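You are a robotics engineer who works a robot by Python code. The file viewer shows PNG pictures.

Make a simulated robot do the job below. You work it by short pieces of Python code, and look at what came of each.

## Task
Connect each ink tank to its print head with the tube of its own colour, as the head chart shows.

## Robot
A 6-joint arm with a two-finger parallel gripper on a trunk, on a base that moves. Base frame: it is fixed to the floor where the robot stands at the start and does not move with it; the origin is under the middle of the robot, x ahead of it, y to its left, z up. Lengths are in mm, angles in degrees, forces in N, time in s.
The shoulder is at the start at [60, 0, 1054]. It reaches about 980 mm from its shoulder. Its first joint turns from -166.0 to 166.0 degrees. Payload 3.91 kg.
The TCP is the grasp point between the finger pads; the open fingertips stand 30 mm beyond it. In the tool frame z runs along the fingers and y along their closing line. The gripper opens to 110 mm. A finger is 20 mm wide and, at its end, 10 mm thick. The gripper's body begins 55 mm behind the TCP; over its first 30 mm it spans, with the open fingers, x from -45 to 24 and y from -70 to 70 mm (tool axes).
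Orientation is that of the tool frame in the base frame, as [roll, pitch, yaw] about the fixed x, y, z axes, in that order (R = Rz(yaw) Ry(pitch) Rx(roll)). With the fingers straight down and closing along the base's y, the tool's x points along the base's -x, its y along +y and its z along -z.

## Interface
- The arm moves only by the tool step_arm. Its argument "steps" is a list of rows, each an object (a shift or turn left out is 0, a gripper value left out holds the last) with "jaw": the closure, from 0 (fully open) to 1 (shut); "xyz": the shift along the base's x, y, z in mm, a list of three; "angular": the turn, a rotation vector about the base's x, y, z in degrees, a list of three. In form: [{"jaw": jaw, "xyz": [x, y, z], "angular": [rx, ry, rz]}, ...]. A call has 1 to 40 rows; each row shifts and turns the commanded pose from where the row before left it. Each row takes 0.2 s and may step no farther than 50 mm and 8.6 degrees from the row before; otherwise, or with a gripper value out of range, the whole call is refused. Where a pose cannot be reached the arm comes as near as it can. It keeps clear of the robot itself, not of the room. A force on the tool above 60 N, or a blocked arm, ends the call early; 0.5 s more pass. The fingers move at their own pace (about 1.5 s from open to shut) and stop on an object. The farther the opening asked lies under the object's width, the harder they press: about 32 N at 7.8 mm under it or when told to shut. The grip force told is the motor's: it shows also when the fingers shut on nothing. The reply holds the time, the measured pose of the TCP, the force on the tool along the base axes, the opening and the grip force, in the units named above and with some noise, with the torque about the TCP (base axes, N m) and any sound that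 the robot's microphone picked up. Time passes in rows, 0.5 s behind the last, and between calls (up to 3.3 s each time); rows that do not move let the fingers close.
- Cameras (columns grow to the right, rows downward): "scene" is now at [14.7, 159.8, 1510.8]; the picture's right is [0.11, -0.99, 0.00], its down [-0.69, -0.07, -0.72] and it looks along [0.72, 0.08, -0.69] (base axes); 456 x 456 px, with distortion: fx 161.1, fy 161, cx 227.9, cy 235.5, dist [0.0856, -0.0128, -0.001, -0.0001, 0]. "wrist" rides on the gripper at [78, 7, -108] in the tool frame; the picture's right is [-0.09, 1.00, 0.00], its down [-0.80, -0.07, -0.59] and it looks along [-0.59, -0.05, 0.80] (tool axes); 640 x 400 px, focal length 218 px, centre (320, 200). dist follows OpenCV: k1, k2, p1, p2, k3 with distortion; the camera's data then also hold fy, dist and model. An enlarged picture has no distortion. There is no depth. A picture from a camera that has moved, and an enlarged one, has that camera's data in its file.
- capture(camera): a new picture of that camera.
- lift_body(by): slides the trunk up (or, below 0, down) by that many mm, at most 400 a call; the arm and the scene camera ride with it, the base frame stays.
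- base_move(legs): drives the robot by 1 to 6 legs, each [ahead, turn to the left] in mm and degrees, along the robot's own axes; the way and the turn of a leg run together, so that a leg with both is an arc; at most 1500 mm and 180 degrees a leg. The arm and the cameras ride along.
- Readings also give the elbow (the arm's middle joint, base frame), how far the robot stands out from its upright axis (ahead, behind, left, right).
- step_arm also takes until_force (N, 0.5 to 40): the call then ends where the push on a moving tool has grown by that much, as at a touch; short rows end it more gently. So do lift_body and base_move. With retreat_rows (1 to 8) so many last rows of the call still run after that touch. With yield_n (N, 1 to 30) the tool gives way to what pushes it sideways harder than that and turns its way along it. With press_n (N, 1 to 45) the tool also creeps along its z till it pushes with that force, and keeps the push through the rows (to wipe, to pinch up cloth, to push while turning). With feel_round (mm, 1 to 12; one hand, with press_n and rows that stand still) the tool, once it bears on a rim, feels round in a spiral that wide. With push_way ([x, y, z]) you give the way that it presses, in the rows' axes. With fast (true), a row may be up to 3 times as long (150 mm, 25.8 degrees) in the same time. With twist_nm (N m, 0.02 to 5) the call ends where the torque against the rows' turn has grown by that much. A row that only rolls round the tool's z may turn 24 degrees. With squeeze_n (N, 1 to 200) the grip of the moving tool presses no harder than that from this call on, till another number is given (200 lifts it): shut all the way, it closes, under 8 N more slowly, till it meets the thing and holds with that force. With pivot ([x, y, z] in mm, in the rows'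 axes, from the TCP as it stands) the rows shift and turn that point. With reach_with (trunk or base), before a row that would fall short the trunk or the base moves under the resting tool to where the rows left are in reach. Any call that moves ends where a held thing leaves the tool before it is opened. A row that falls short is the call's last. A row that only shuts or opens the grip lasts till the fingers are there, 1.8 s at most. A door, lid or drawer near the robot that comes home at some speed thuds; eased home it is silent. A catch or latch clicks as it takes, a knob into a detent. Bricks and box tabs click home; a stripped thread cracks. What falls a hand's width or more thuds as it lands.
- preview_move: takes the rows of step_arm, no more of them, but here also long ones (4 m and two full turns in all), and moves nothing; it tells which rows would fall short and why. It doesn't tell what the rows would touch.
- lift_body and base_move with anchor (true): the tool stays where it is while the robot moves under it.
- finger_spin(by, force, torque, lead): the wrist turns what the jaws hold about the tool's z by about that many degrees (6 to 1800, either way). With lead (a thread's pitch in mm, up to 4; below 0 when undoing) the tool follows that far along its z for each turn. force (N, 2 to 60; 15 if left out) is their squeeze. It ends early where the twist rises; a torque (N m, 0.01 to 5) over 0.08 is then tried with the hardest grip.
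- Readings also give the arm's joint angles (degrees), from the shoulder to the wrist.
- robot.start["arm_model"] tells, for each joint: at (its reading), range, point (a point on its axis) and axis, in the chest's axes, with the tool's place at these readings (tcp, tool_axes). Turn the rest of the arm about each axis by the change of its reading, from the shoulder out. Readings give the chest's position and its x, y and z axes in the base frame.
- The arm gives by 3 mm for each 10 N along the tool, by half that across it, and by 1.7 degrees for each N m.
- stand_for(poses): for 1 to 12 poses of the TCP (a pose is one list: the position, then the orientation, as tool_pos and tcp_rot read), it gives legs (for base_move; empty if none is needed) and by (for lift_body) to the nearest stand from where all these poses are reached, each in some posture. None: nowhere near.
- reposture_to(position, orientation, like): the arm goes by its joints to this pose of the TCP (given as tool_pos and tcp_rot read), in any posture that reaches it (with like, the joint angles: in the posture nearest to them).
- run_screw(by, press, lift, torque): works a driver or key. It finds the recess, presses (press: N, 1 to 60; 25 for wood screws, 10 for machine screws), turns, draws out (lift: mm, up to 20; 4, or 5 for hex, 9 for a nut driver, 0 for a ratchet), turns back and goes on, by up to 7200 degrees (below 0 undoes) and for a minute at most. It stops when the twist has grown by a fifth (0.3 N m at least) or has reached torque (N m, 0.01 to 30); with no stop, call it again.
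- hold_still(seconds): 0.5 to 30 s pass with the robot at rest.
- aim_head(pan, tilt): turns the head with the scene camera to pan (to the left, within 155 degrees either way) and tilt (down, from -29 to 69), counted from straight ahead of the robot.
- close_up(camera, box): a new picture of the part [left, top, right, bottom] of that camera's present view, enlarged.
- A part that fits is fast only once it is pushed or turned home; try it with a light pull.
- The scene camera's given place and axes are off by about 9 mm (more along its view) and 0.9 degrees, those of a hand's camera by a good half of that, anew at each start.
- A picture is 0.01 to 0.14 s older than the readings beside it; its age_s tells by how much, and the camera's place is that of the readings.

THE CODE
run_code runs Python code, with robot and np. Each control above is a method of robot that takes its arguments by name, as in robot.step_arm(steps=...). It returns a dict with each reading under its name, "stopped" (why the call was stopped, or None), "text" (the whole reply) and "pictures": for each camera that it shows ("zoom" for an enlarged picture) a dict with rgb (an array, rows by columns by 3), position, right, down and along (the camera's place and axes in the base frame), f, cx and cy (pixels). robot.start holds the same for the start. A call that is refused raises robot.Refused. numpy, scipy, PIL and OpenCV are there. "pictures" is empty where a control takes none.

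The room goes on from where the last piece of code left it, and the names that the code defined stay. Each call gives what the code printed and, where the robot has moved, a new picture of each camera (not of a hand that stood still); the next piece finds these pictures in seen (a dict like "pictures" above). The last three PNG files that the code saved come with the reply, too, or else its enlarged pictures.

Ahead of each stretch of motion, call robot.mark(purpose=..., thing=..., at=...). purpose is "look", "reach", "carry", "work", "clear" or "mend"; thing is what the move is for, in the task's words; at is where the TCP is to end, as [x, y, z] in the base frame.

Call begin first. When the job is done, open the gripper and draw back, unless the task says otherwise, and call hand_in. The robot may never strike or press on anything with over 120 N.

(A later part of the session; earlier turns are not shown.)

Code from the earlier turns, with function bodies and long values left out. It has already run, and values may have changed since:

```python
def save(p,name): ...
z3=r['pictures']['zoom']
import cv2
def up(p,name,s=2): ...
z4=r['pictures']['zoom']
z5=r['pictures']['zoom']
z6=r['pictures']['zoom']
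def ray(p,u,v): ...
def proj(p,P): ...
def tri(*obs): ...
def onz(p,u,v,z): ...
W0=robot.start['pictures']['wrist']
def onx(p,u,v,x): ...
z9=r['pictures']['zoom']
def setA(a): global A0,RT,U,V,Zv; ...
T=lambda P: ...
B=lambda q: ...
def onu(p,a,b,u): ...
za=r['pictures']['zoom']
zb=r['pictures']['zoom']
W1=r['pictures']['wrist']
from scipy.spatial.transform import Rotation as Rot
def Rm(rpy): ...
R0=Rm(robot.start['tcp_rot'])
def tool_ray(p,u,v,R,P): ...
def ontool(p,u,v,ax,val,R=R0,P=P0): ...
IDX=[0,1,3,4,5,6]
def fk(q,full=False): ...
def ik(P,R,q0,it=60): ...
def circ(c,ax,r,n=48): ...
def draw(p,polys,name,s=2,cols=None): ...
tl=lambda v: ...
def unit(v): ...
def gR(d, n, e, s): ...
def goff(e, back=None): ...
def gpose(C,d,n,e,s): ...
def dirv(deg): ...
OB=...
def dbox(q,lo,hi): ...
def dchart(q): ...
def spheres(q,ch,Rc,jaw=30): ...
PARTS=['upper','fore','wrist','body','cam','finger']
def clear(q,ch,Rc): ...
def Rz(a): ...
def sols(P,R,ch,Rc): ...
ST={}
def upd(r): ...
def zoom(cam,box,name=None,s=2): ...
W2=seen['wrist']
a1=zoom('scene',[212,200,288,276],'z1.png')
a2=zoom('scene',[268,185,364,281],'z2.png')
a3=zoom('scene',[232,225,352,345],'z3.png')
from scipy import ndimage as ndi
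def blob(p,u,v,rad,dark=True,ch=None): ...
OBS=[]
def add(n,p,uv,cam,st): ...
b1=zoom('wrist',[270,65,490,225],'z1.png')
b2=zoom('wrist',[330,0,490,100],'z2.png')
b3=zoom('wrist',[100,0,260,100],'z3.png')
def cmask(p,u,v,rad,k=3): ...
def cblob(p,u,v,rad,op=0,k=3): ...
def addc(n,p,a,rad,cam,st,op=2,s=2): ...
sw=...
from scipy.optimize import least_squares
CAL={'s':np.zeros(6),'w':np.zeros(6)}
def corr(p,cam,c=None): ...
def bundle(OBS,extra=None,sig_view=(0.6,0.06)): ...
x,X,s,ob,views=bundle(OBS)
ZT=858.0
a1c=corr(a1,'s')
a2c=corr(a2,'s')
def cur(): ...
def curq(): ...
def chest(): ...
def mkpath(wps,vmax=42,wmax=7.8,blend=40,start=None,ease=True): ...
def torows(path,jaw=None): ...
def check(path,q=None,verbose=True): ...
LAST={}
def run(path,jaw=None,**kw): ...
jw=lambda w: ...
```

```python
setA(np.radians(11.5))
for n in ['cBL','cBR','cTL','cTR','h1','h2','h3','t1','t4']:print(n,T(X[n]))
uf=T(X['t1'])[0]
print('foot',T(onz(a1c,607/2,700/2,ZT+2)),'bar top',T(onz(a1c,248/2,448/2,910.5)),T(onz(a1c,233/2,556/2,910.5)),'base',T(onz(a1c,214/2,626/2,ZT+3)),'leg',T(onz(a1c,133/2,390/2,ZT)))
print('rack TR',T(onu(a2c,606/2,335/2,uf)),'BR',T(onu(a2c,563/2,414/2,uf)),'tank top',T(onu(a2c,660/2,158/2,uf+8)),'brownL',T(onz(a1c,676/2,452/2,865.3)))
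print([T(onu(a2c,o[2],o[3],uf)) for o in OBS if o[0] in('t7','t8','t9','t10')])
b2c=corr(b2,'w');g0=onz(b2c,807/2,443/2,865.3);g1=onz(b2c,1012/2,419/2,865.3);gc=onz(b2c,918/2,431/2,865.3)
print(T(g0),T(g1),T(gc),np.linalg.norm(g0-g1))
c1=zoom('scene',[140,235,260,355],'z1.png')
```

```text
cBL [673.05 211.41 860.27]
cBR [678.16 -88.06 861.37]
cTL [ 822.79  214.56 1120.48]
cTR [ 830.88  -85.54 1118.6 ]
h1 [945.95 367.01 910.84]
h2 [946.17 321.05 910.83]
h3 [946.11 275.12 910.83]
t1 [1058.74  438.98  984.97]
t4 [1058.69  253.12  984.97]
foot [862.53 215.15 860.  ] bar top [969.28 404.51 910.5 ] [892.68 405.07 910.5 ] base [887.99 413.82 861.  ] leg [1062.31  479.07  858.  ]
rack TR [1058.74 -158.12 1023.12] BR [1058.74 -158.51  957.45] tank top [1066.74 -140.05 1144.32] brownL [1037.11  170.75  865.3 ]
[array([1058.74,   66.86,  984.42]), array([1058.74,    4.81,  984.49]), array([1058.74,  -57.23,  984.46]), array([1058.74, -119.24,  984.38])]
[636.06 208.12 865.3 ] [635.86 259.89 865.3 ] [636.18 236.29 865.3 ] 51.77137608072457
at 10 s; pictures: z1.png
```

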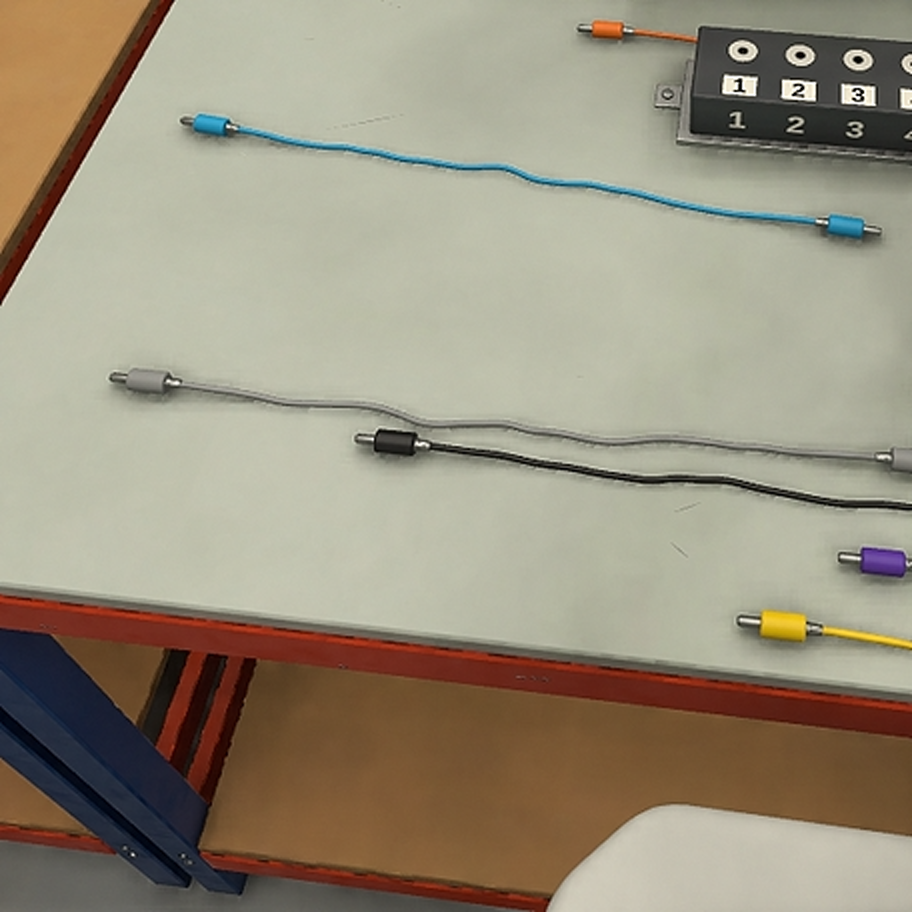

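```python
OB['chart']=dict(u0=674,u1=831,z1=1122,v0=-88,v1=215);OB['rack']=(np.array([1058,-159,858]),np.array([1165,479,1024]));OB['tanks']=(np.array([1066,-148,1024]),np.array([1160,470,1170]));OB['bar']=(np.array([892,-86,858]),np.array([970,406,911]))
def dchart(q):
    c=OB['chart'];a=np.array([c['u0'],0,861]);w=np.array([c['u1']-c['u0'],0,c['z1']-861]);L=np.linalg.norm(w);w=w/L
    t=np.clip((q-a)@w,0,L);p=a+t[:,None]*w;p[:,1]=np.clip(q[:,1],c['v0'],c['v1']);return np.linalg.norm(q-p,axis=1)
def clear(q,ch,Rc):
    S=spheres(q,ch,Rc);c=S[:,:3]@RT;out={}
    for n,dd in [('chart',dchart(c)),('rack',np.minimum(dbox(c,*OB['rack']),dbox(c,*OB['tanks']))),('bar',dbox(c,*OB['bar'])),('table',dbox(c,np.array([495,-555,800]),np.array([1220,2500,ZT])))]:
        dd=dd-S[:,3];i=np.argmin(dd);out[n]=(round(float(dd[i])),PARTS[int(S[i,4])])
    return out
np.set_printoptions(precision=1,suppress=True)
C=B([636.2,236.3,865.3]);d=dirv(-90)
Pg,Rg=gpose(C,d,Zv,35,1)
path=mkpath([(Pg+[0,0,45],Rg)]);check(path)
print(robot.preview_move(steps=torows(path))['text'])
robot.mark(purpose='reach',thing='grey primer tube, head end',at=Pg.tolist())
r=run(path,jaw=jw(26));print(r['text'],r['pictures'].keys())
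```

```text
rows 16 ikerr 0.0 qmin [-34.   5. 100. -52.  57. -30.] qmax [ 30.  49. 128.  -0.  75.  -8.] qend [-34.  49. 122. -52.  60.  -8.] maxstep [5. 5. 4. 5. 3. 3.] {'chart': (49, 'finger', 15), 'rack': (345, 'fore', 10), 'bar': (203, 'body', 15), 'table': (56, 'finger', 16)}
every row is in reach
t 14.0 stop None err [ 0.3 -2.   0.5] 0.12 F [-0.4  0.6  0. ] w 26.3 q [-34.  49. 123. -52.  60.  -8.] chest z 1172.0
time: 14.0
tool_pos: [572.7, 377.6, 929.7]
tcp_rot: [-179.9, -55.1, -78.6]
force: [-0.5, 0.5, 0.0]
ft_torque: [0.0, 0.01, -0.01]
gripper_width: 26.3
gripper_force: 0.0
joint angles: [-34.2, 48.9, 0.0, 122.6, -52.1, 60.1, -8.1]
elbow: [471.7, 478.7, 1408.7]
joints allow a turn about the tool's z of: [180.0, -160.0]
trunk travel left (down, up): [-599.0, 11.0]
robot x, y, heading: [185.3, 236.2, 11.1]
stands out: [464.0, 260.0, 292.0, 263.0]
chest position: [182.0, 236.6, 1172.0]
chest axes: [[0.982, 0.189, -0.0002], [-0.189, 0.982, 0.0001], [0.0002, 0.0, 1.0]]
head pan, tilt: [6.1, 43.7] dict_keys([])
at 14 s; pictures: scene, wrist
```

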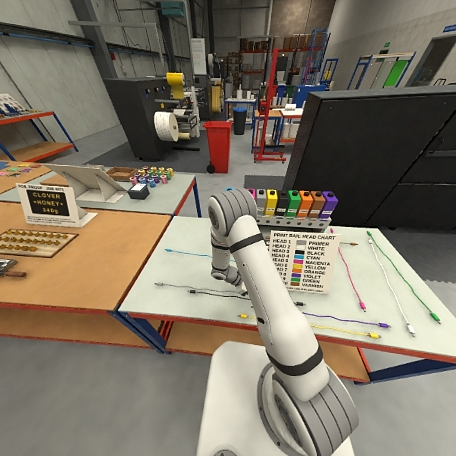

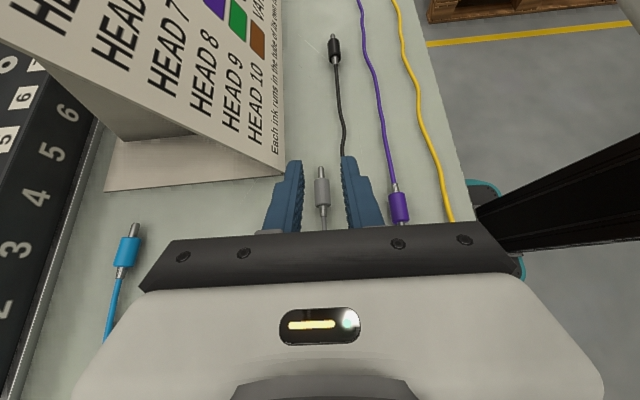

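```python
W3=seen['wrist']
d1=zoom('wrist',[245,140,415,246],'z1.png')
d2=zoom('wrist',[80,170,240,290],'z2.png')
d3=zoom('wrist',[200,0,392,120],'z3.png')
print(d1['position'],W3['position'],cur()[0]+cur()[1]@[78,7,-108])
```

```text
[ 555.1  421.2 1056. ] [ 555.1  421.2 1056. ] [ 557.   419.3 1055.5]
at 14 s; pictures: z1.png, z2.png, z3.png
```

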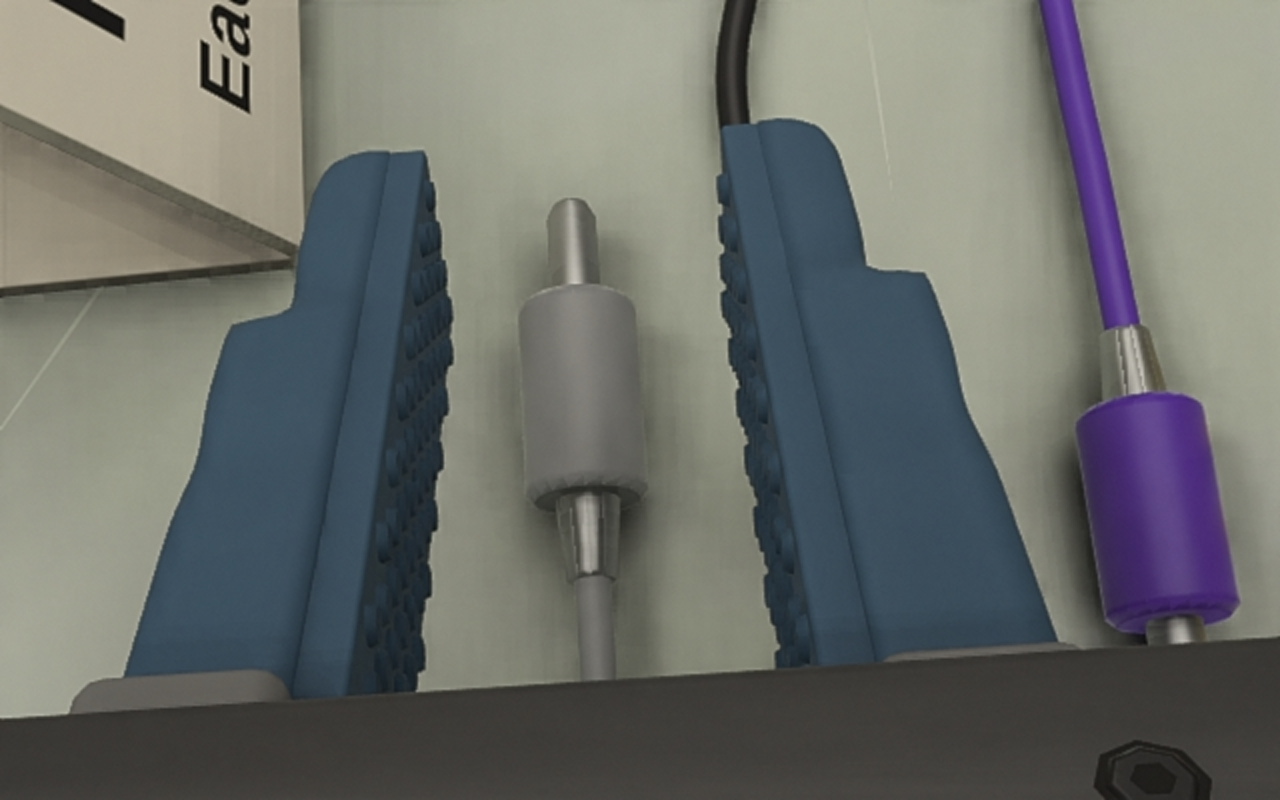

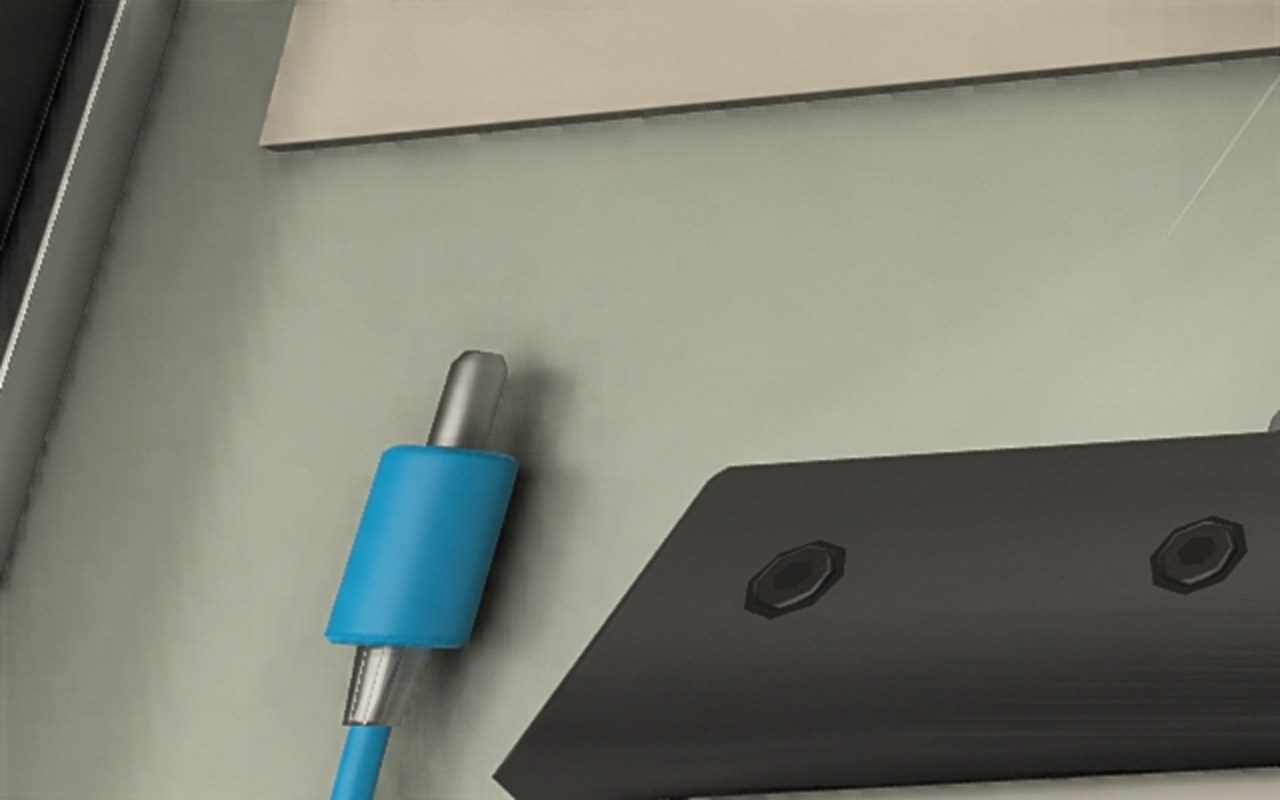

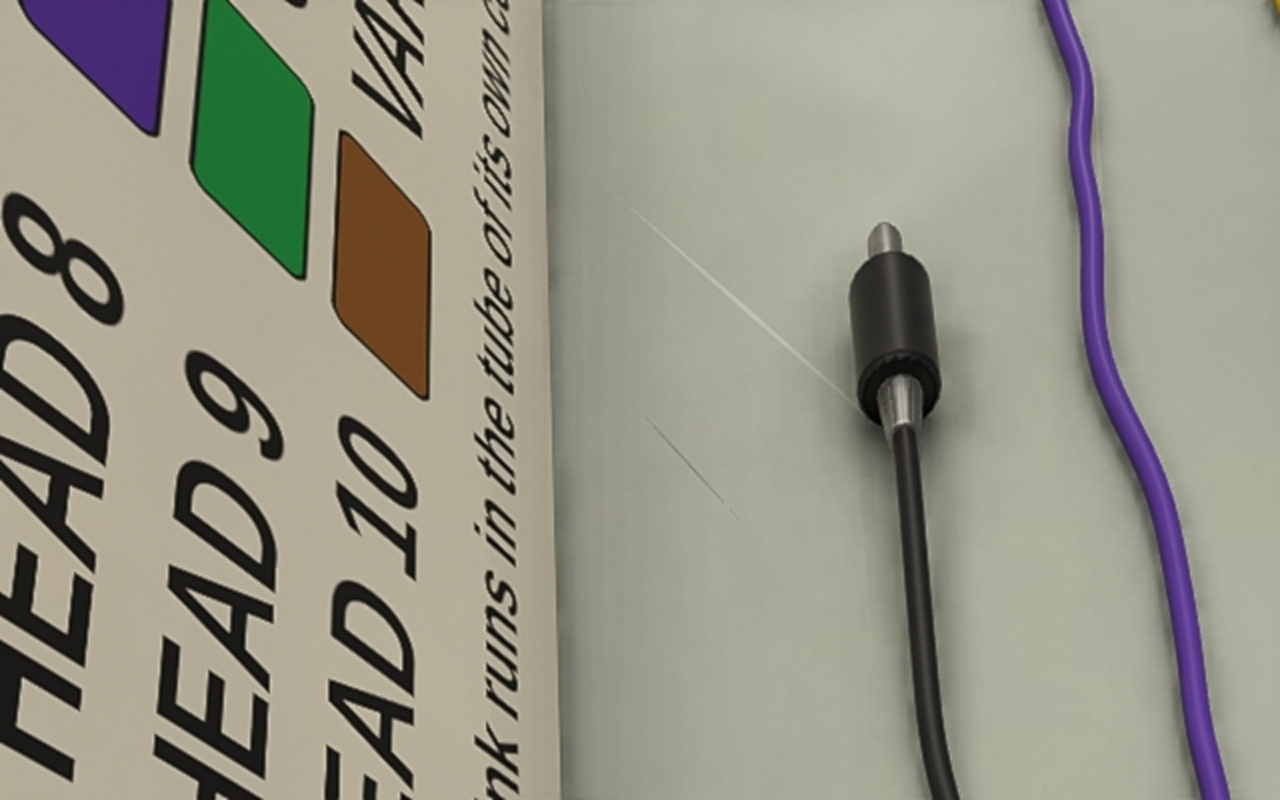

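```python
addc('p_vioL',d1,(1157,510),85,'w',2,30);addc('p_cyR',d2,(424,547),75,'w',2,30);addc('p_blkR',d3,(894,320),60,'w',2,26)
add('p_gryR',d1,(582/2,398/2),'w',2);add('p_gryR',b2,(918/2,431/2),'w',1);add('p_gryR',a3,(225/2,535/2),'s',1);add('p_gryR',z5,(94/2,872/2),'s',0)
addc('swbr',d3,(382,265),90,'w',2);addc('swbr',b1,(571,151),40,'w',1);addc('swbr',a3,(489,454),28,'s',1);addc('swbr',z5,(436,720),32,'s',0)
add('cFoot',d2,(260/2,146/2),'w',2);add('cFoot',a1,(607/2,700/2),'s',1)
camR=lambda p:np.array([p['right'],p['down'],p['along']]).T
RCT=Rot.from_matrix([R0.T@camR(W0),Rm([180.0,-0.1,-169.1]).T@camR(W2),cur()[1].T@camR(W3)]).mean().as_matrix();PCT=np.array([78,7,-108.])
print(np.round(RCT.T,4).tolist())
def toolcam(p):
    q=dict(p);q['position']=PCT.copy();q['right'],q['down'],q['along']=RCT.T;return q
FO=[(d1,426,152,10,-13.15),(d1,722,126,10,13.15),(b1,745,435,10,55),(b1,728,555,-10,55),(W1,486,331,10,-55),(W1,501,373,-10,-55),(z9,1083,303,10,55),(z9,1022,718,-10,55)]
def extra(x):
    r=[]
    for p,a,b,xx,yy in FO:
        q=corr(toolcam(p),'w',x[6:12]);r+=list((proj(q,[xx*0.95,yy+np.sign(yy)*0.5,30])-[a/2,b/2])/(p['f']/160*0.6))
    return r
x,X,s,ob,views=bundle(OBS,extra,(0.9,0.07))
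np.set_printoptions(precision=2,suppress=True)
print(x[:6],x[6:12],x[-1],np.sqrt(np.mean(s.fun**2)));print(views,x[12:12+6*len(views)].reshape(-1,6))
print(np.sqrt(np.diag(np.linalg.inv(s.jac.T@s.jac)))[[*range(12),-1]]);print(np.array(extra(x)))
for n in X:
    if n[:2]!='sw':print(n,T(X[n]))
print([(o[0],o[4],o[5],s.fun[2*i:2*i+2].round(1)) for i,o in enumerate(ob) if np.abs(s.fun[2*i:2*i+2]).max()>2])
```

```text
bad p_blkR w 2 [447.  176.7]
[[-0.0886, 0.9961, 0.0004], [-0.8012, -0.071, -0.5942], [-0.5918, -0.053, 0.8043]]
[ 4.93 -4.53  2.89 -0.44 -0.64 -0.48] [-1.96  2.08 -1.07 -0.17  0.2   0.01] 867.1779665762064 0.469927739582456
[('s', 0), ('s', 1), ('w', 0), ('w', 1), ('w', 2)] [[-0.09 -0.1  -0.08 -0.   -0.   -0.01]
 [ 0.17  0.03  0.12 -0.   -0.    0.01]
 [-0.17  0.11  0.01 -0.    0.04 -0.05]
 [-0.31 -0.5   0.15  0.   -0.05  0.03]
 [-0.18  0.42 -0.48 -0.    0.01  0.02]]
[2.14 2.89 1.7  0.18 0.15 0.13 0.35 0.46 0.68 0.14 0.1  0.12 1.14]
[-0.03 -0.04 -0.73  0.35  0.05 -0.04 -0.01 -0.22  0.54 -0.97  0.34  0.5
  0.14 -0.09  0.12  0.53]
cBL [674.75 209.06 862.15]
cBR [679.96 -90.29 863.42]
cFoot [866.02 213.35 860.91]
cTL [ 824.43  212.41 1122.26]
cTR [ 832.55  -87.57 1120.61]
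h1 [947.53 364.7  912.69]
h2 [947.8  318.78 912.68]
h3 [947.79 272.87 912.69]
p_blkR [613.69  56.41 866.88]
p_brR [1039.98 -344.75  867.18]
p_cyR [817.9  278.04 867.15]
p_grnN [ 637.25 -479.2   867.26]
p_gryR [637.97 234.3  866.99]
p_magN [ 645.5  -217.3   867.22]
p_orL [1004.95  484.88  867.25]
p_vioL [571.22 253.66 867.47]
p_vioR [ 571.03 -259.56  867.16]
p_yelL [527.81 312.09 867.19]
p_yelR [ 525.83 -200.76  867.21]
t1 [1059.96  436.7   986.98]
t2 [1060.05  374.81  986.98]
t3 [1060.11  312.9   986.99]
t4 [1060.15  250.96  986.99]
[('p_vioL', 'w', 1, array([-2.3,  0.2])), ('p_blkR', 's', 0, array([-0.9, -3.3]))]
at 14 s; pictures: none, as the robot has not moved
```

```python
CAL['s']=x[:6].copy();CAL['w']=x[6:12].copy();XP=dict(X);ZT=859.9;ZP=867.2
print('black tube',T(onz(corr(b2,'w'),930/2,298/2,862)),T(onz(corr(b2,'w'),1000/2,288/2,862)))
d1c=corr(d1,'w');pt=onz(d1c,571/2,200/2,ZP);pf=onz(d1c,597/2,577/2,ZP);print(T(pt),T(pf),np.linalg.norm(pt-pf))
print('dia',np.linalg.norm(onz(d1c,522/2,400/2,ZP)-onz(d1c,641/2,398/2,ZP)),'pin',np.linalg.norm(onz(d1c,548/2,240/2,ZP)-onz(d1c,598/2,239/2,ZP)))
def campose(p):  # tool pose implied by a wrist picture's own reading
    R=camR(p)@RCT.T;return np.array(p['position'])-R@PCT,R
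Pc,Rc_=campose(d1);Pm,Rm_=cur();print(T(Pc),T(Pm),T(path[-1][0]))
CMD=[(Pc+Pm+path[-1][0])/3,path[-1][1]]
C=XP['p_gryR'].copy();C[2]=ZP;Pg,Rg=gpose(C,dirv(-90),Zv,35,1)
path=mkpath([(Pg+[0,0,2.5],Rg)],vmax=20,blend=12,start=CMD);check(path)
r=run(path)
r=upd(robot.step_arm(steps=[{'xyz':[0,0,-0.7]}]*8,until_force=2.0));print(r['text']);print(T(cur()[0]-Pg))
```

```text
black tube [610.39 233.26 862.  ] [610.01 250.33 862.  ]
[637.65 206.88 867.2 ] [637.17 256.76 867.2 ] 49.88693787975276
dia 14.682135000775968 pin 6.3811507199779225
[635.12 258.28 930.19] [636.48 255.84 929.7 ] [636.2  257.81 929.2 ]
rows 4 ikerr 0.0 qmin [-34.  49. 120. -54.  58.  -8.] qmax [-34.  55. 122. -52.  60.  -5.] qend [-34.  55. 120. -54.  58.  -5.] maxstep [0. 2. 1. 1. 1. 1.] {'chart': (33, 'finger', 4), 'rack': (362, 'body', 3), 'bar': (196, 'body', 4), 'table': (14, 'finger', 4)}
t 15.0 stop None err [-0.91  0.83 -0.2 ] 0.16 F [0.67 0.27 0.4 ] w 26.3 q [-34.  55. 120. -54.  58.  -5.] chest z 1172.0
time: 17.2
tool_pos: [572.8, 376.7, 885.0]
tcp_rot: [-179.9, -55.1, -78.5]
force: [0.6, -0.4, 1.1]
ft_torque: [-0.03, 0.0, 0.04]
gripper_width: 26.3
gripper_force: 0.1
joint angles: [-33.8, 55.6, 0.0, 119.7, -54.3, 57.7, -4.6]
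elbow: [492.8, 495.3, 1370.3]
joints allow a turn about the tool's z of: [170.0, -160.0]
trunk travel left (down, up): [-599.0, 11.0]
robot x, y, heading: [185.3, 236.2, 11.1]
stands out: [466.0, 260.0, 289.0, 263.0]
chest position: [182.0, 236.6, 1172.0]
chest axes: [[0.982, 0.189, -0.0001], [-0.189, 0.982, 0.0], [0.0001, 0.0001, 1.0]]
head pan, tilt: [6.1, 43.7]
stopped in row 8: the force on the tool changed by as much as was asked; the commanded pose now lies on the row's line, as far along as the tool got
[-1.57 -0.87 -1.1 ]
at 17 s; pictures: scene, wrist
```

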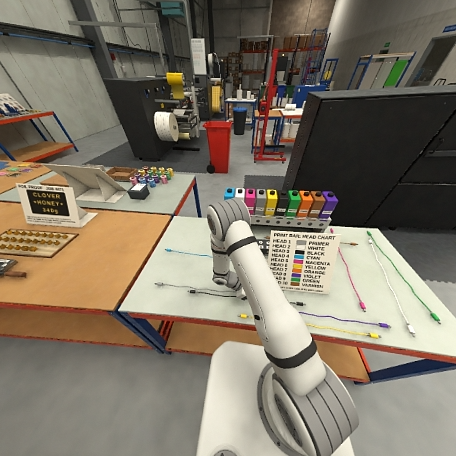

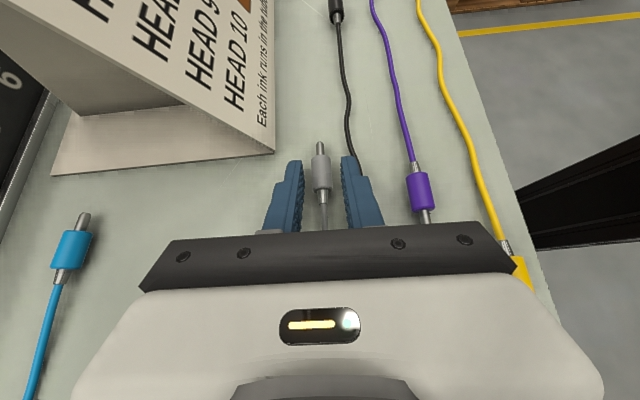

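```python
e0=zoom('wrist',[270,125,377,192],'z1.png');print(T(campose(e0)[0]))
r=upd(robot.step_arm(steps=[{'xyz':[0,0,0.3],'jaw':1.0},{'jaw':1.0}]));print(r['text'])
e1=zoom('wrist',[270,125,377,192],'z2.png');print(T(campose(e1)[0]),T(cur()[0]))
```

```text
[636.64 255.45 885.82]
time: 18.2
tool_pos: [573.2, 376.8, 884.9]
tcp_rot: [-179.9, -55.1, -78.5]
force: [-0.3, 0.3, 0.1]
ft_torque: [-0.02, -0.01, -0.01]
gripper_width: 13.3
gripper_force: 31.5
joint angles: [-33.9, 55.6, 0.0, 119.8, -54.2, 57.7, -4.5]
elbow: [492.8, 495.3, 1370.3]
joints allow a turn about the tool's z of: [170.0, -160.0]
trunk travel left (down, up): [-599.0, 11.0]
robot x, y, heading: [185.3, 236.2, 11.1]
stands out: [465.0, 260.0, 289.0, 263.0]
chest position: [181.9, 236.7, 1172.0]
chest axes: [[0.982, 0.189, -0.0001], [-0.189, 0.982, -0.0001], [0.0, 0.0001, 1.0]]
head pan, tilt: [6.1, 43.7]
[636.44 255.35 884.76] [636.81 254.96 884.9 ]
at 18 s; pictures: scene, wrist, z1.png, z2.png
```

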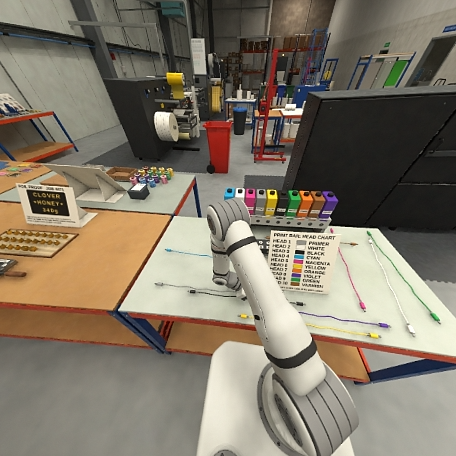

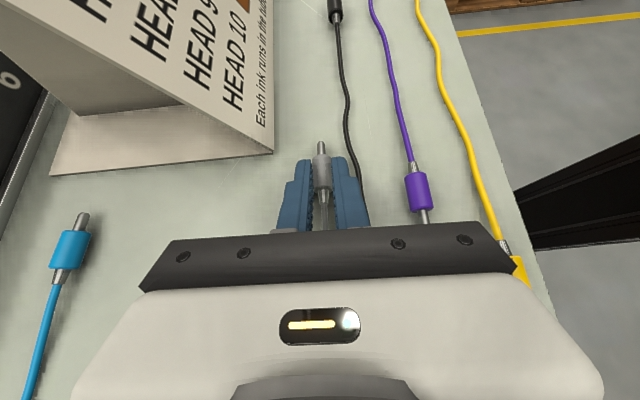

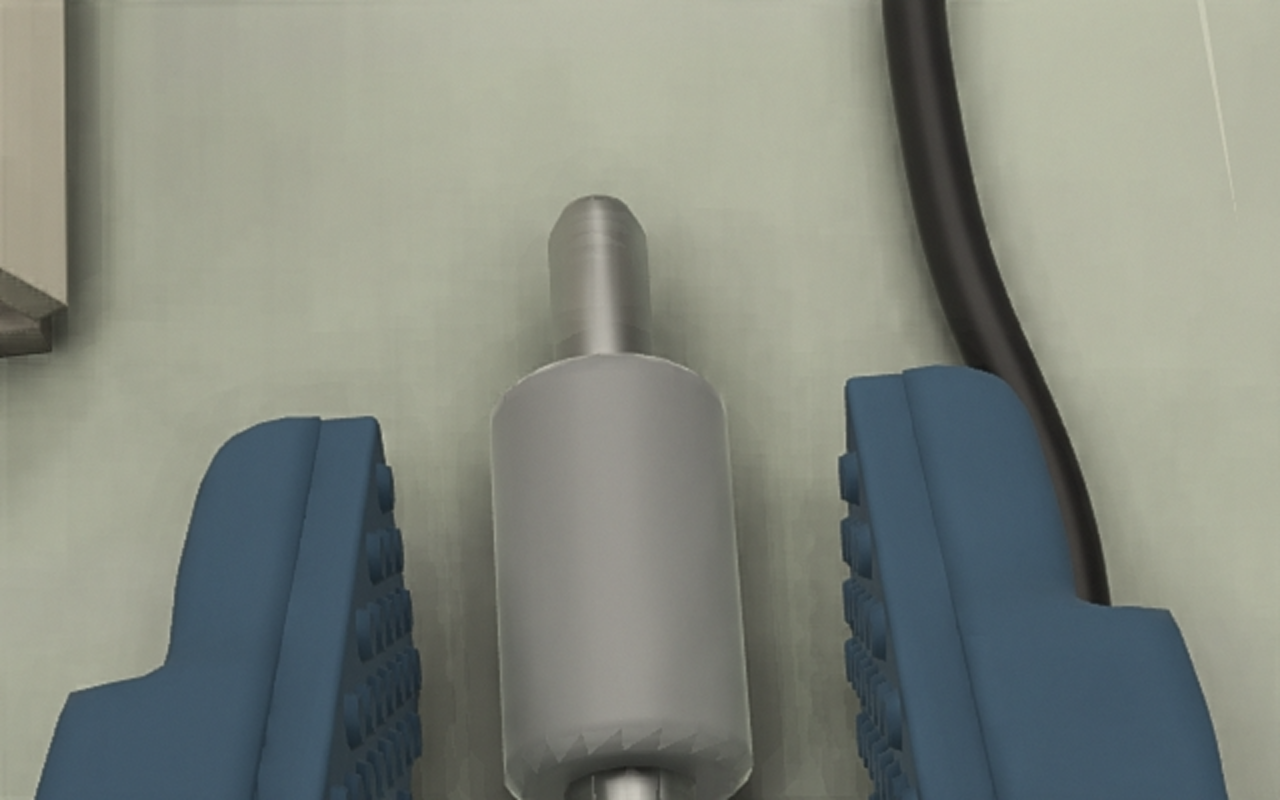

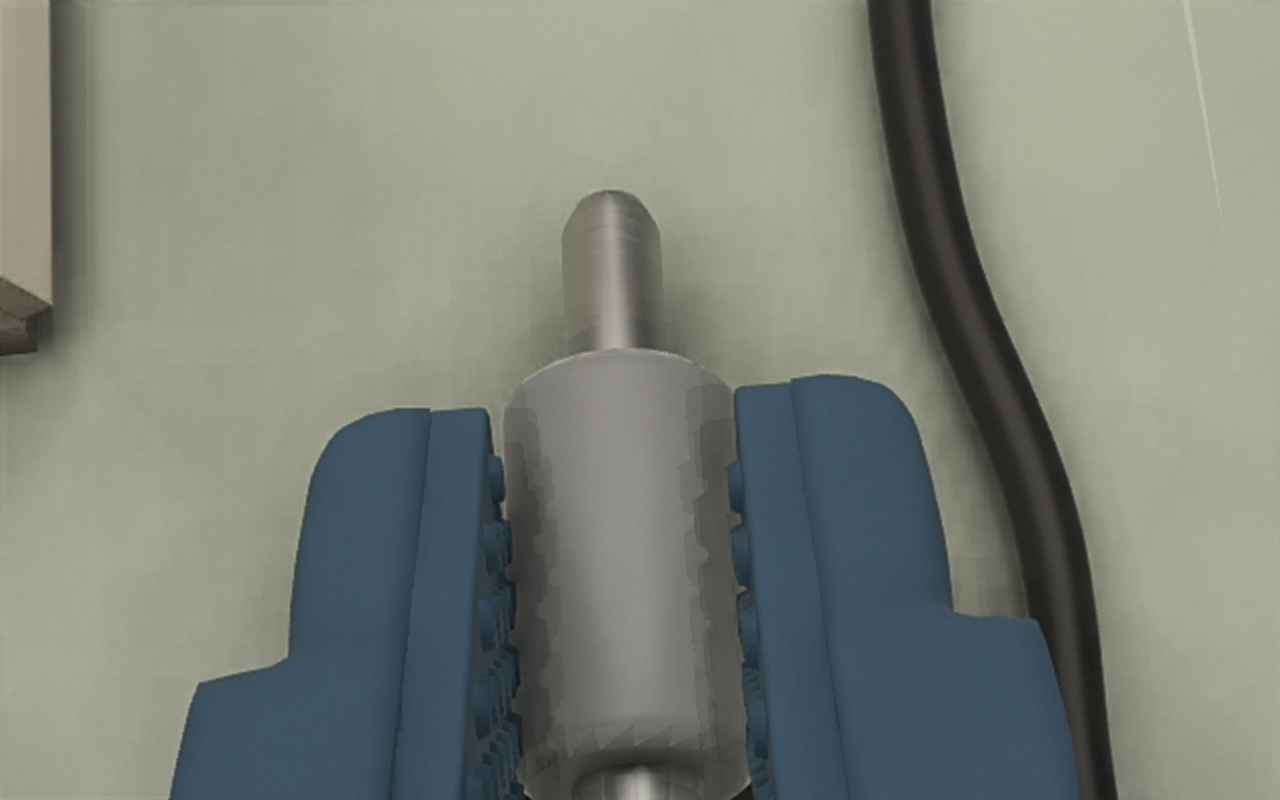

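```python
PR,PLn,PINR,PINL=7.25,26.0,3.0,14.0
def plugpolys(C,d):
    return [circ(C+d*PLn/2,d,PR),circ(C-d*PLn/2,d,PR),circ(C+d*(PLn/2+PINL-2.2),d,PINR),circ(C+d*(PLn/2+PINL),d,1.7),circ(C-d*(PLn/2+10),d,2.3)]
def tcam(p): return corr(toolcam(p),'w')
def dn_tool(e,s):
    R=gR(np.array([1.,0,0]),np.array([0,0,1.]),e,s);return R.T@[1,0,0],R.T@[0,0,1]
def plug_nom(e,s,clr=0.0):
    dT,nT=dn_tool(e,s);o=goff(e);return -dT*o[0]-nT*(o[1]-0.8+clr),dT,nT
Cn,dT,nT=plug_nom(35,1,-0.3);print(Cn,dT,nT)
def onplane(p,u,v,P,n):
    o,d=ray(p,u,v);return o+d*((P-o)@n)/(d@n)
tp=onplane(tcam(e1),610/2,190/2,Cn+nT*1.7,nT)-nT*1.7;Ct=tp-dT*(PLn/2+PINL);print(Ct,(Ct-Cn)@dT)
draw(tcam(e1),plugpolys(Ct,dT),'z1.png')
HP=lambda i:B([947.6+0.05*(i-1),364.75-46*(i-1),912.7])
def hand_for(tipW,dW,nW,G):
    # tool pose that puts the held plug's tip at tipW, axis along dW, and its n side along nW
    Rw=np.array([dW,nW,np.cross(dW,nW)]).T;n=unit(G['n']-G['d']*(G['n']@G['d']));Rt=np.array([G['d'],n,np.cross(G['d'],n)]).T
    R=Rw@Rt.T;return np.array(tipW)-R@G['tip'],R
G={'tip':tp,'d':dT,'n':nT}
def pitched(tip,yaw,pit,G):
    h=dirv(yaw);a=np.radians(pit);return hand_for(B(tip),h*np.cos(a)-Zv*np.sin(a),h*np.sin(a)+Zv*np.cos(a),G)
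CMD=[(campose(e1)[0]+cur()[0])/2,cur()[1]]
wps=[pitched([638,225,915],-90,0,G),pitched([700,330,990],-90,25,G),pitched([880,420,1000],-90,75,G),pitched(T(HP(1))+[0,0,40],-90,90,G),pitched(T(HP(1))+[0,0,12],-90,90,G)]
path=mkpath(wps,start=CMD);qs=check(path);print(qs.round()[::2])
```

```text
[-2.24  0.   27.83] [0.57 0.   0.82] [ 0.82  0.   -0.57]
[-2.15  0.68 27.97] 0.16894230101890081
rows 17 ikerr 0.0 qmin [ -35.   33.   73.  -55.   47. -114.] qmax [ -4.  58. 120.  44.  60.  -5.] qend [  -4.   58.   73.   44.   56. -114.] maxstep [ 4.  5.  5. 10.  3.  9.] {'chart': (32, 'finger', 0), 'rack': (52, 'body', 16), 'bar': (46, 'finger', 17), 'table': (10, 'finger', 0)}
[[ -34.   55.  120.  -55.   58.   -5.]
 [ -35.   50.  120.  -51.   60.   -9.]
 [ -35.   40.  117.  -41.   58.  -22.]
 [ -33.   34.  111.  -30.   56.  -36.]
 [ -27.   34.  105.  -17.   50.  -51.]
 [ -21.   36.   97.    1.   47.  -70.]
 [ -16.   41.   88.   20.   48.  -88.]
 [  -9.   48.   80.   35.   53. -104.]
 [  -4.   57.   73.   43.   57. -114.]]
at 18 s; pictures: z1.png
```

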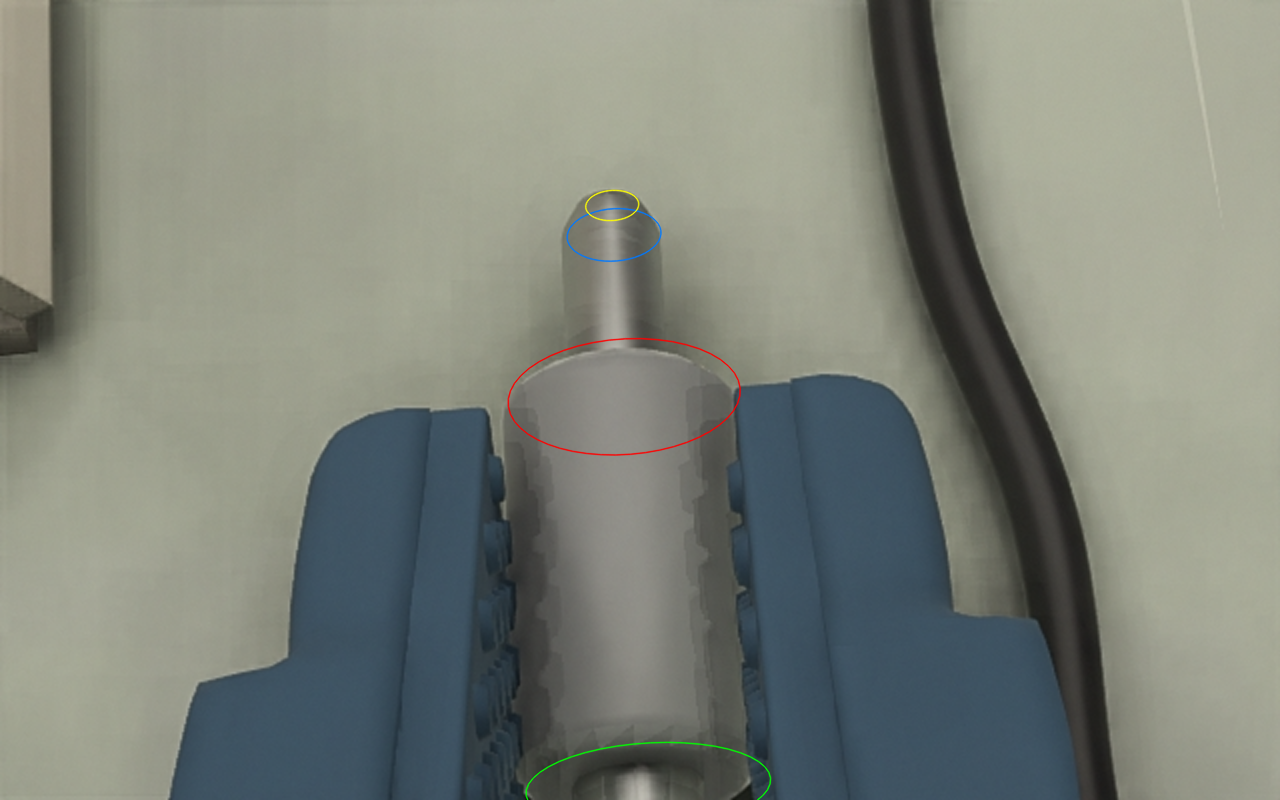

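```python
robot.mark(purpose='carry',thing='grey primer tube to head 1',at=(path[-1][0]-[0,0,26]).tolist())
r=run(path);CMD=list(path[-1])
f1=zoom('wrist',[240,90,400,190],'z1.png')
f2=zoom('scene',[150,190,290,330],'z2.png')
print(T(campose(f1)[0]-CMD[0]))
```

```text
t 22.1 stop None err [ 2.24  0.32 -0.28] 0.47 F [-0.04  0.82 -0.3 ] w 13.3 q [  -4.   58.   73.   43.   56. -114.] chest z 1172.0
[ 1.08 -0.16  1.76]
at 22 s; pictures: scene, wrist, z1.png, z2.png
```

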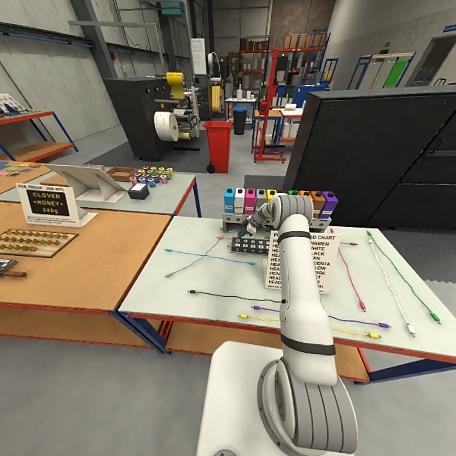

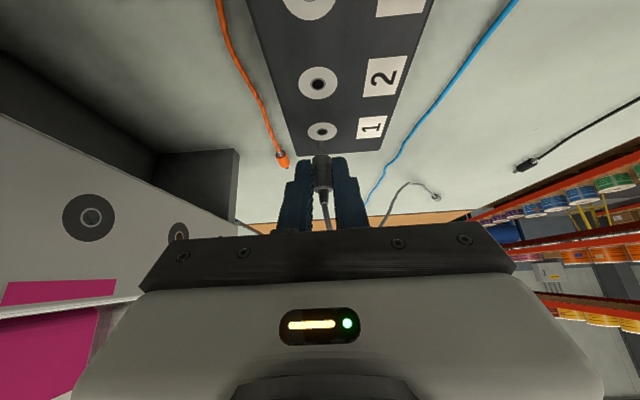

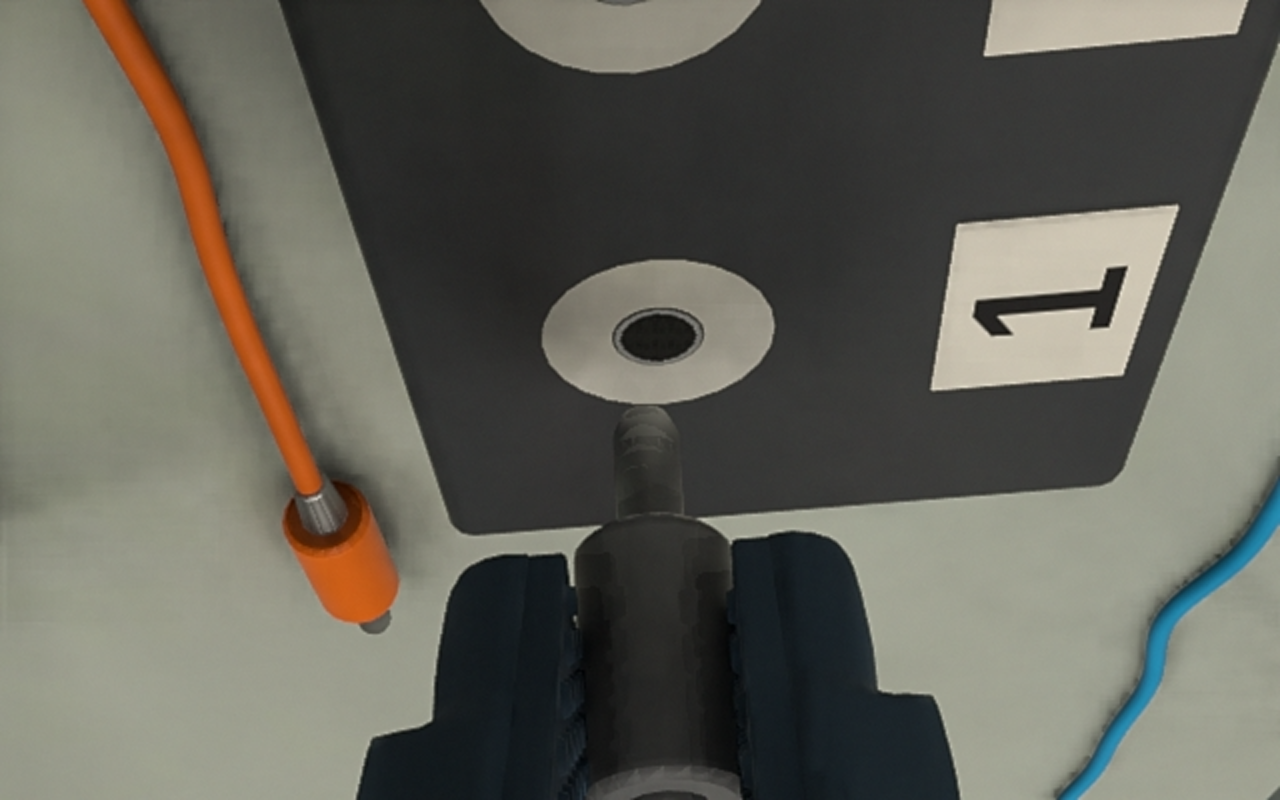

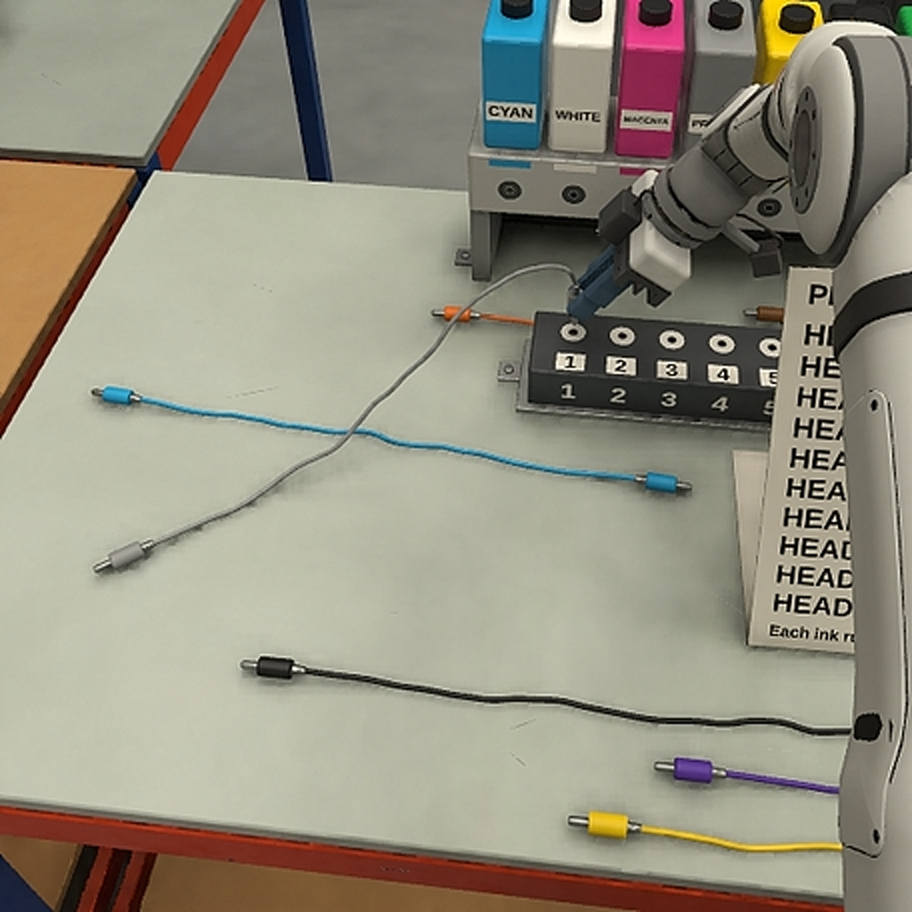

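```python
def projN(p,P):
    d=np.asarray(P,float)-p['position'];z=d@p['along'];return np.stack([p['cx']+p['f']*(d@p['right'])/z,p['cy']+p['f']*(d@p['down'])/z],-1)
def samp(p,P,g=None):
    uv=projN(p,P);g=p['rgb'].astype(float).mean(2) if g is None else g
    return ndi.map_coordinates(g,[uv[...,1]-0.5,uv[...,0]-0.5],order=1,cval=np.nan)
def ring(p,C,n,r0,sign,win=3.5,it=3):
    # circle on the plane through C; sign=+1 bright inside. returns centre, radius, share of inliers, rms
    a=unit(np.cross(n,V));b=np.cross(n,a);C=np.array(C,float);r=r0;th=np.linspace(0,2*np.pi,120,endpoint=False);D=np.cos(th)[:,None]*a+np.sin(th)[:,None]*b
    g=ndi.gaussian_filter(p['rgb'].astype(float).mean(2),0.7)
    for k in range(it):
        w=win if k==0 else 1.2;rs=np.arange(r-w,r+w,0.04);I=samp(p,C+D[:,None,:]*rs[None,:,None],g)
        gr=-sign*ndi.gaussian_filter1d(np.nan_to_num(I,nan=np.nanmean(I)),4,axis=1,order=1);gr[np.isnan(I).any(1)]=0
        j=gr.argmax(1);st=gr.max(1);ok=st>0.35*np.percentile(st,70);xy=np.c_[np.cos(th),np.sin(th)]*rs[j][:,None]
        rng=np.random.default_rng(0);best=None;ii=np.nonzero(ok)[0]
        for _ in range(150):
            s_=xy[rng.choice(ii,3,replace=False)]
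            try:c=np.linalg.solve(np.c_[2*s_,np.ones(3)],(s_**2).sum(1))
            except Exception:continue
            rr=np.sqrt(max(c[2]+c[0]**2+c[1]**2,0))
            if abs(rr-r0)>1.5:continue
            inl=ok&(np.abs(np.linalg.norm(xy-c[:2],axis=1)-rr)<0.22)
            if best is None or inl.sum()>best.sum():best=inl
        c=np.linalg.lstsq(np.c_[2*xy[best],np.ones(best.sum())],(xy[best]**2).sum(1),rcond=None)[0];r=np.sqrt(c[2]+c[0]**2+c[1]**2)
        rms=np.std(np.linalg.norm(xy[best]-c[:2],axis=1));C=C+a*c[0]+b*c[1]
    return C,r,best.mean(),rms
def zoomat(cam,P,half,name=None,ref=None):
    ref=ref or robot.capture(camera=cam)['pictures'][cam];u,v=proj(corr(ref,cam[0]),P);H,W_=ref['rgb'].shape[:2];hw=half*W_/H
    u=np.clip(u,hw,W_-hw);v=np.clip(v,half,H-half);return zoom(cam,[u-hw,v-half,u+hw,v+half],name)
f3=zoom('wrist',[250,55,394,145]);f3c=corr(f3,'w')
r1=ring(f3c,HP(1),Zv,11,1);r2=ring(f3c,HP(2),Zv,11,1);print(T(r1[0]),r1[1:],T(r2[0]),r2[1:],np.linalg.norm(r1[0]-r2[0]))
print('hole',ring(f3c,r1[0],Zv,3.5,-1,0.6)[1:])
TP=lambda i:B([1060.0+0.03*(i-1),436.7-62*(i-1),987.0])
f4=zoom('wrist',[40,170,200,270],'z1.png');f4c=corr(f4,'w');r3=ring(f4c,TP(3),-U,11,-1);print(T(r3[0]),r3[1:],T(TP(3)))
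Pt,Rt=campose(f1)
tp2=onplane(tcam(f1),646/2,405/2,G['tip']+nT*1.7,nT)-nT*1.7;print(tp2,G['tip'])
print('tip',T(Pt+Rt@tp2),'axis',T(Rt@dT))
```

```text
[947.23 370.84 912.7 ] (np.float64(11.827972047583419), np.float64(1.0), np.float64(0.036737674166151146)) [947.31 323.51 912.7 ] (np.float64(11.808159967716964), np.float64(1.0), np.float64(0.03266340518111234)) 47.33768561678247
hole (np.float64(3.8012693977246914), np.float64(1.0), np.float64(0.040707225088666386))
[1060.06  315.52  990.29] (np.float64(11.506684462684163), np.float64(1.0), np.float64(0.03552191595080366)) [1060.06  312.7   987.  ]
[13.49  0.51 50.3 ] [13.34  0.68 50.08]
tip [948.69 364.37 926.12] axis [-0. -0. -1.]
at 22 s; pictures: z1.png
```

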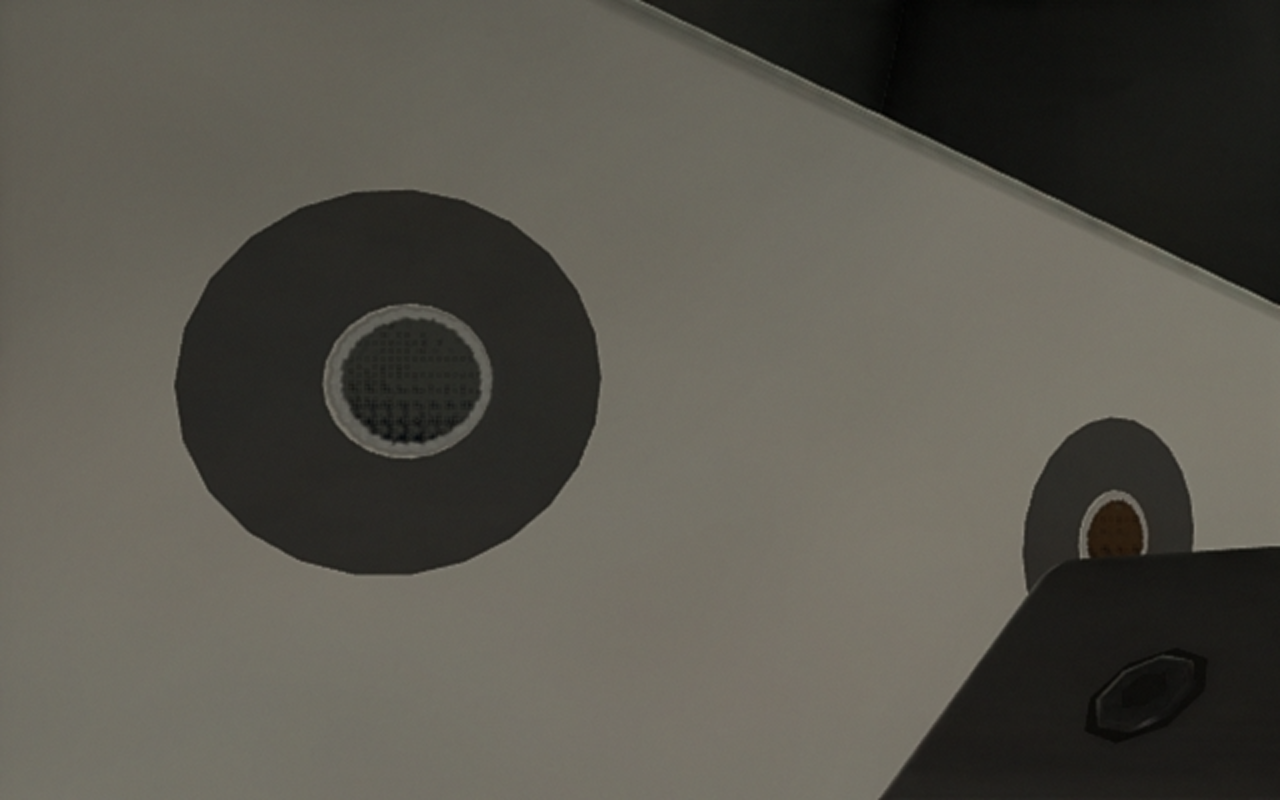

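```python
def port_tool(p,Cw,n,sign,win=4.5):
    pc=corr(p,'w');C,r,sh,rms=ring(pc,Cw,n,11.5,sign,win);C=pc['position']+(C-pc['position'])*11.5/r
    Pt,Rt=campose(p);print('ring r',round(r,2),'share',round(sh,2),'rms',round(rms,2),'world',T(C));return Rt.T@(C-Pt)
ht=port_tool(f3,r1[0],Zv,1);G['tip']=tp2
Rt=campose(f3)[1];dl=Rt@(ht-G['tip']);print('shift',T(dl))
robot.mark(purpose='work',thing='push grey primer plug into head 1',at=(CMD[0]+dl-[0,0,14]).tolist())
path=mkpath([(CMD[0]+dl+[0,0,2.5],CMD[1])],vmax=8,blend=0,start=CMD);r=run(path);CMD=list(path[-1])
r=upd(robot.step_arm(steps=[{'xyz':[0,0,-1.5]}]*5,until_force=5));print(r['text'])
f5=zoom('wrist',[270,105,377,172],'z1.png')
```

```text
ring r 11.83 share 1.0 rms 0.04 world [947.17 366.67 915.72]
shift [ -1.52   2.3  -10.4 ]
t 22.7 stop None err [1.49 0.42 0.82] 0.41 F [ 0.9  -0.08 -0.4 ] w 13.3 q [  -4.   58.   73.   44.   56. -115.] chest z 1172.0
time: 24.4
tool_pos: [860.5, 531.1, 960.0]
tcp_rot: [179.9, 34.9, -78.3]
force: [0.5, -3.4, -0.7]
ft_torque: [-0.13, -0.07, 0.02]
gripper_width: 13.3
gripper_force: 31.9
joint angles: [-3.8, 59.0, 0.0, 72.9, 44.0, 55.4, -115.1]
elbow: [591.4, 341.1, 1344.6]
joints allow a turn about the tool's z of: [280.0, -50.0]
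trunk travel left (down, up): [-599.0, 11.0]
robot x, y, heading: [185.3, 236.2, 11.1]
stands out: [778.0, 260.0, 263.0, 263.0]
chest position: [182.2, 236.5, 1172.0]
chest axes: [[0.982, 0.189, -0.0003], [-0.189, 0.982, 0.0001], [0.0003, -0.0001, 1.0]]
head pan, tilt: [6.1, 43.7]
stopped in row 5: the force on the tool changed by as much as was asked; the commanded pose now lies on the row's line, as far along as the tool got
at 24 s; pictures: scene, wrist, z1.png
```

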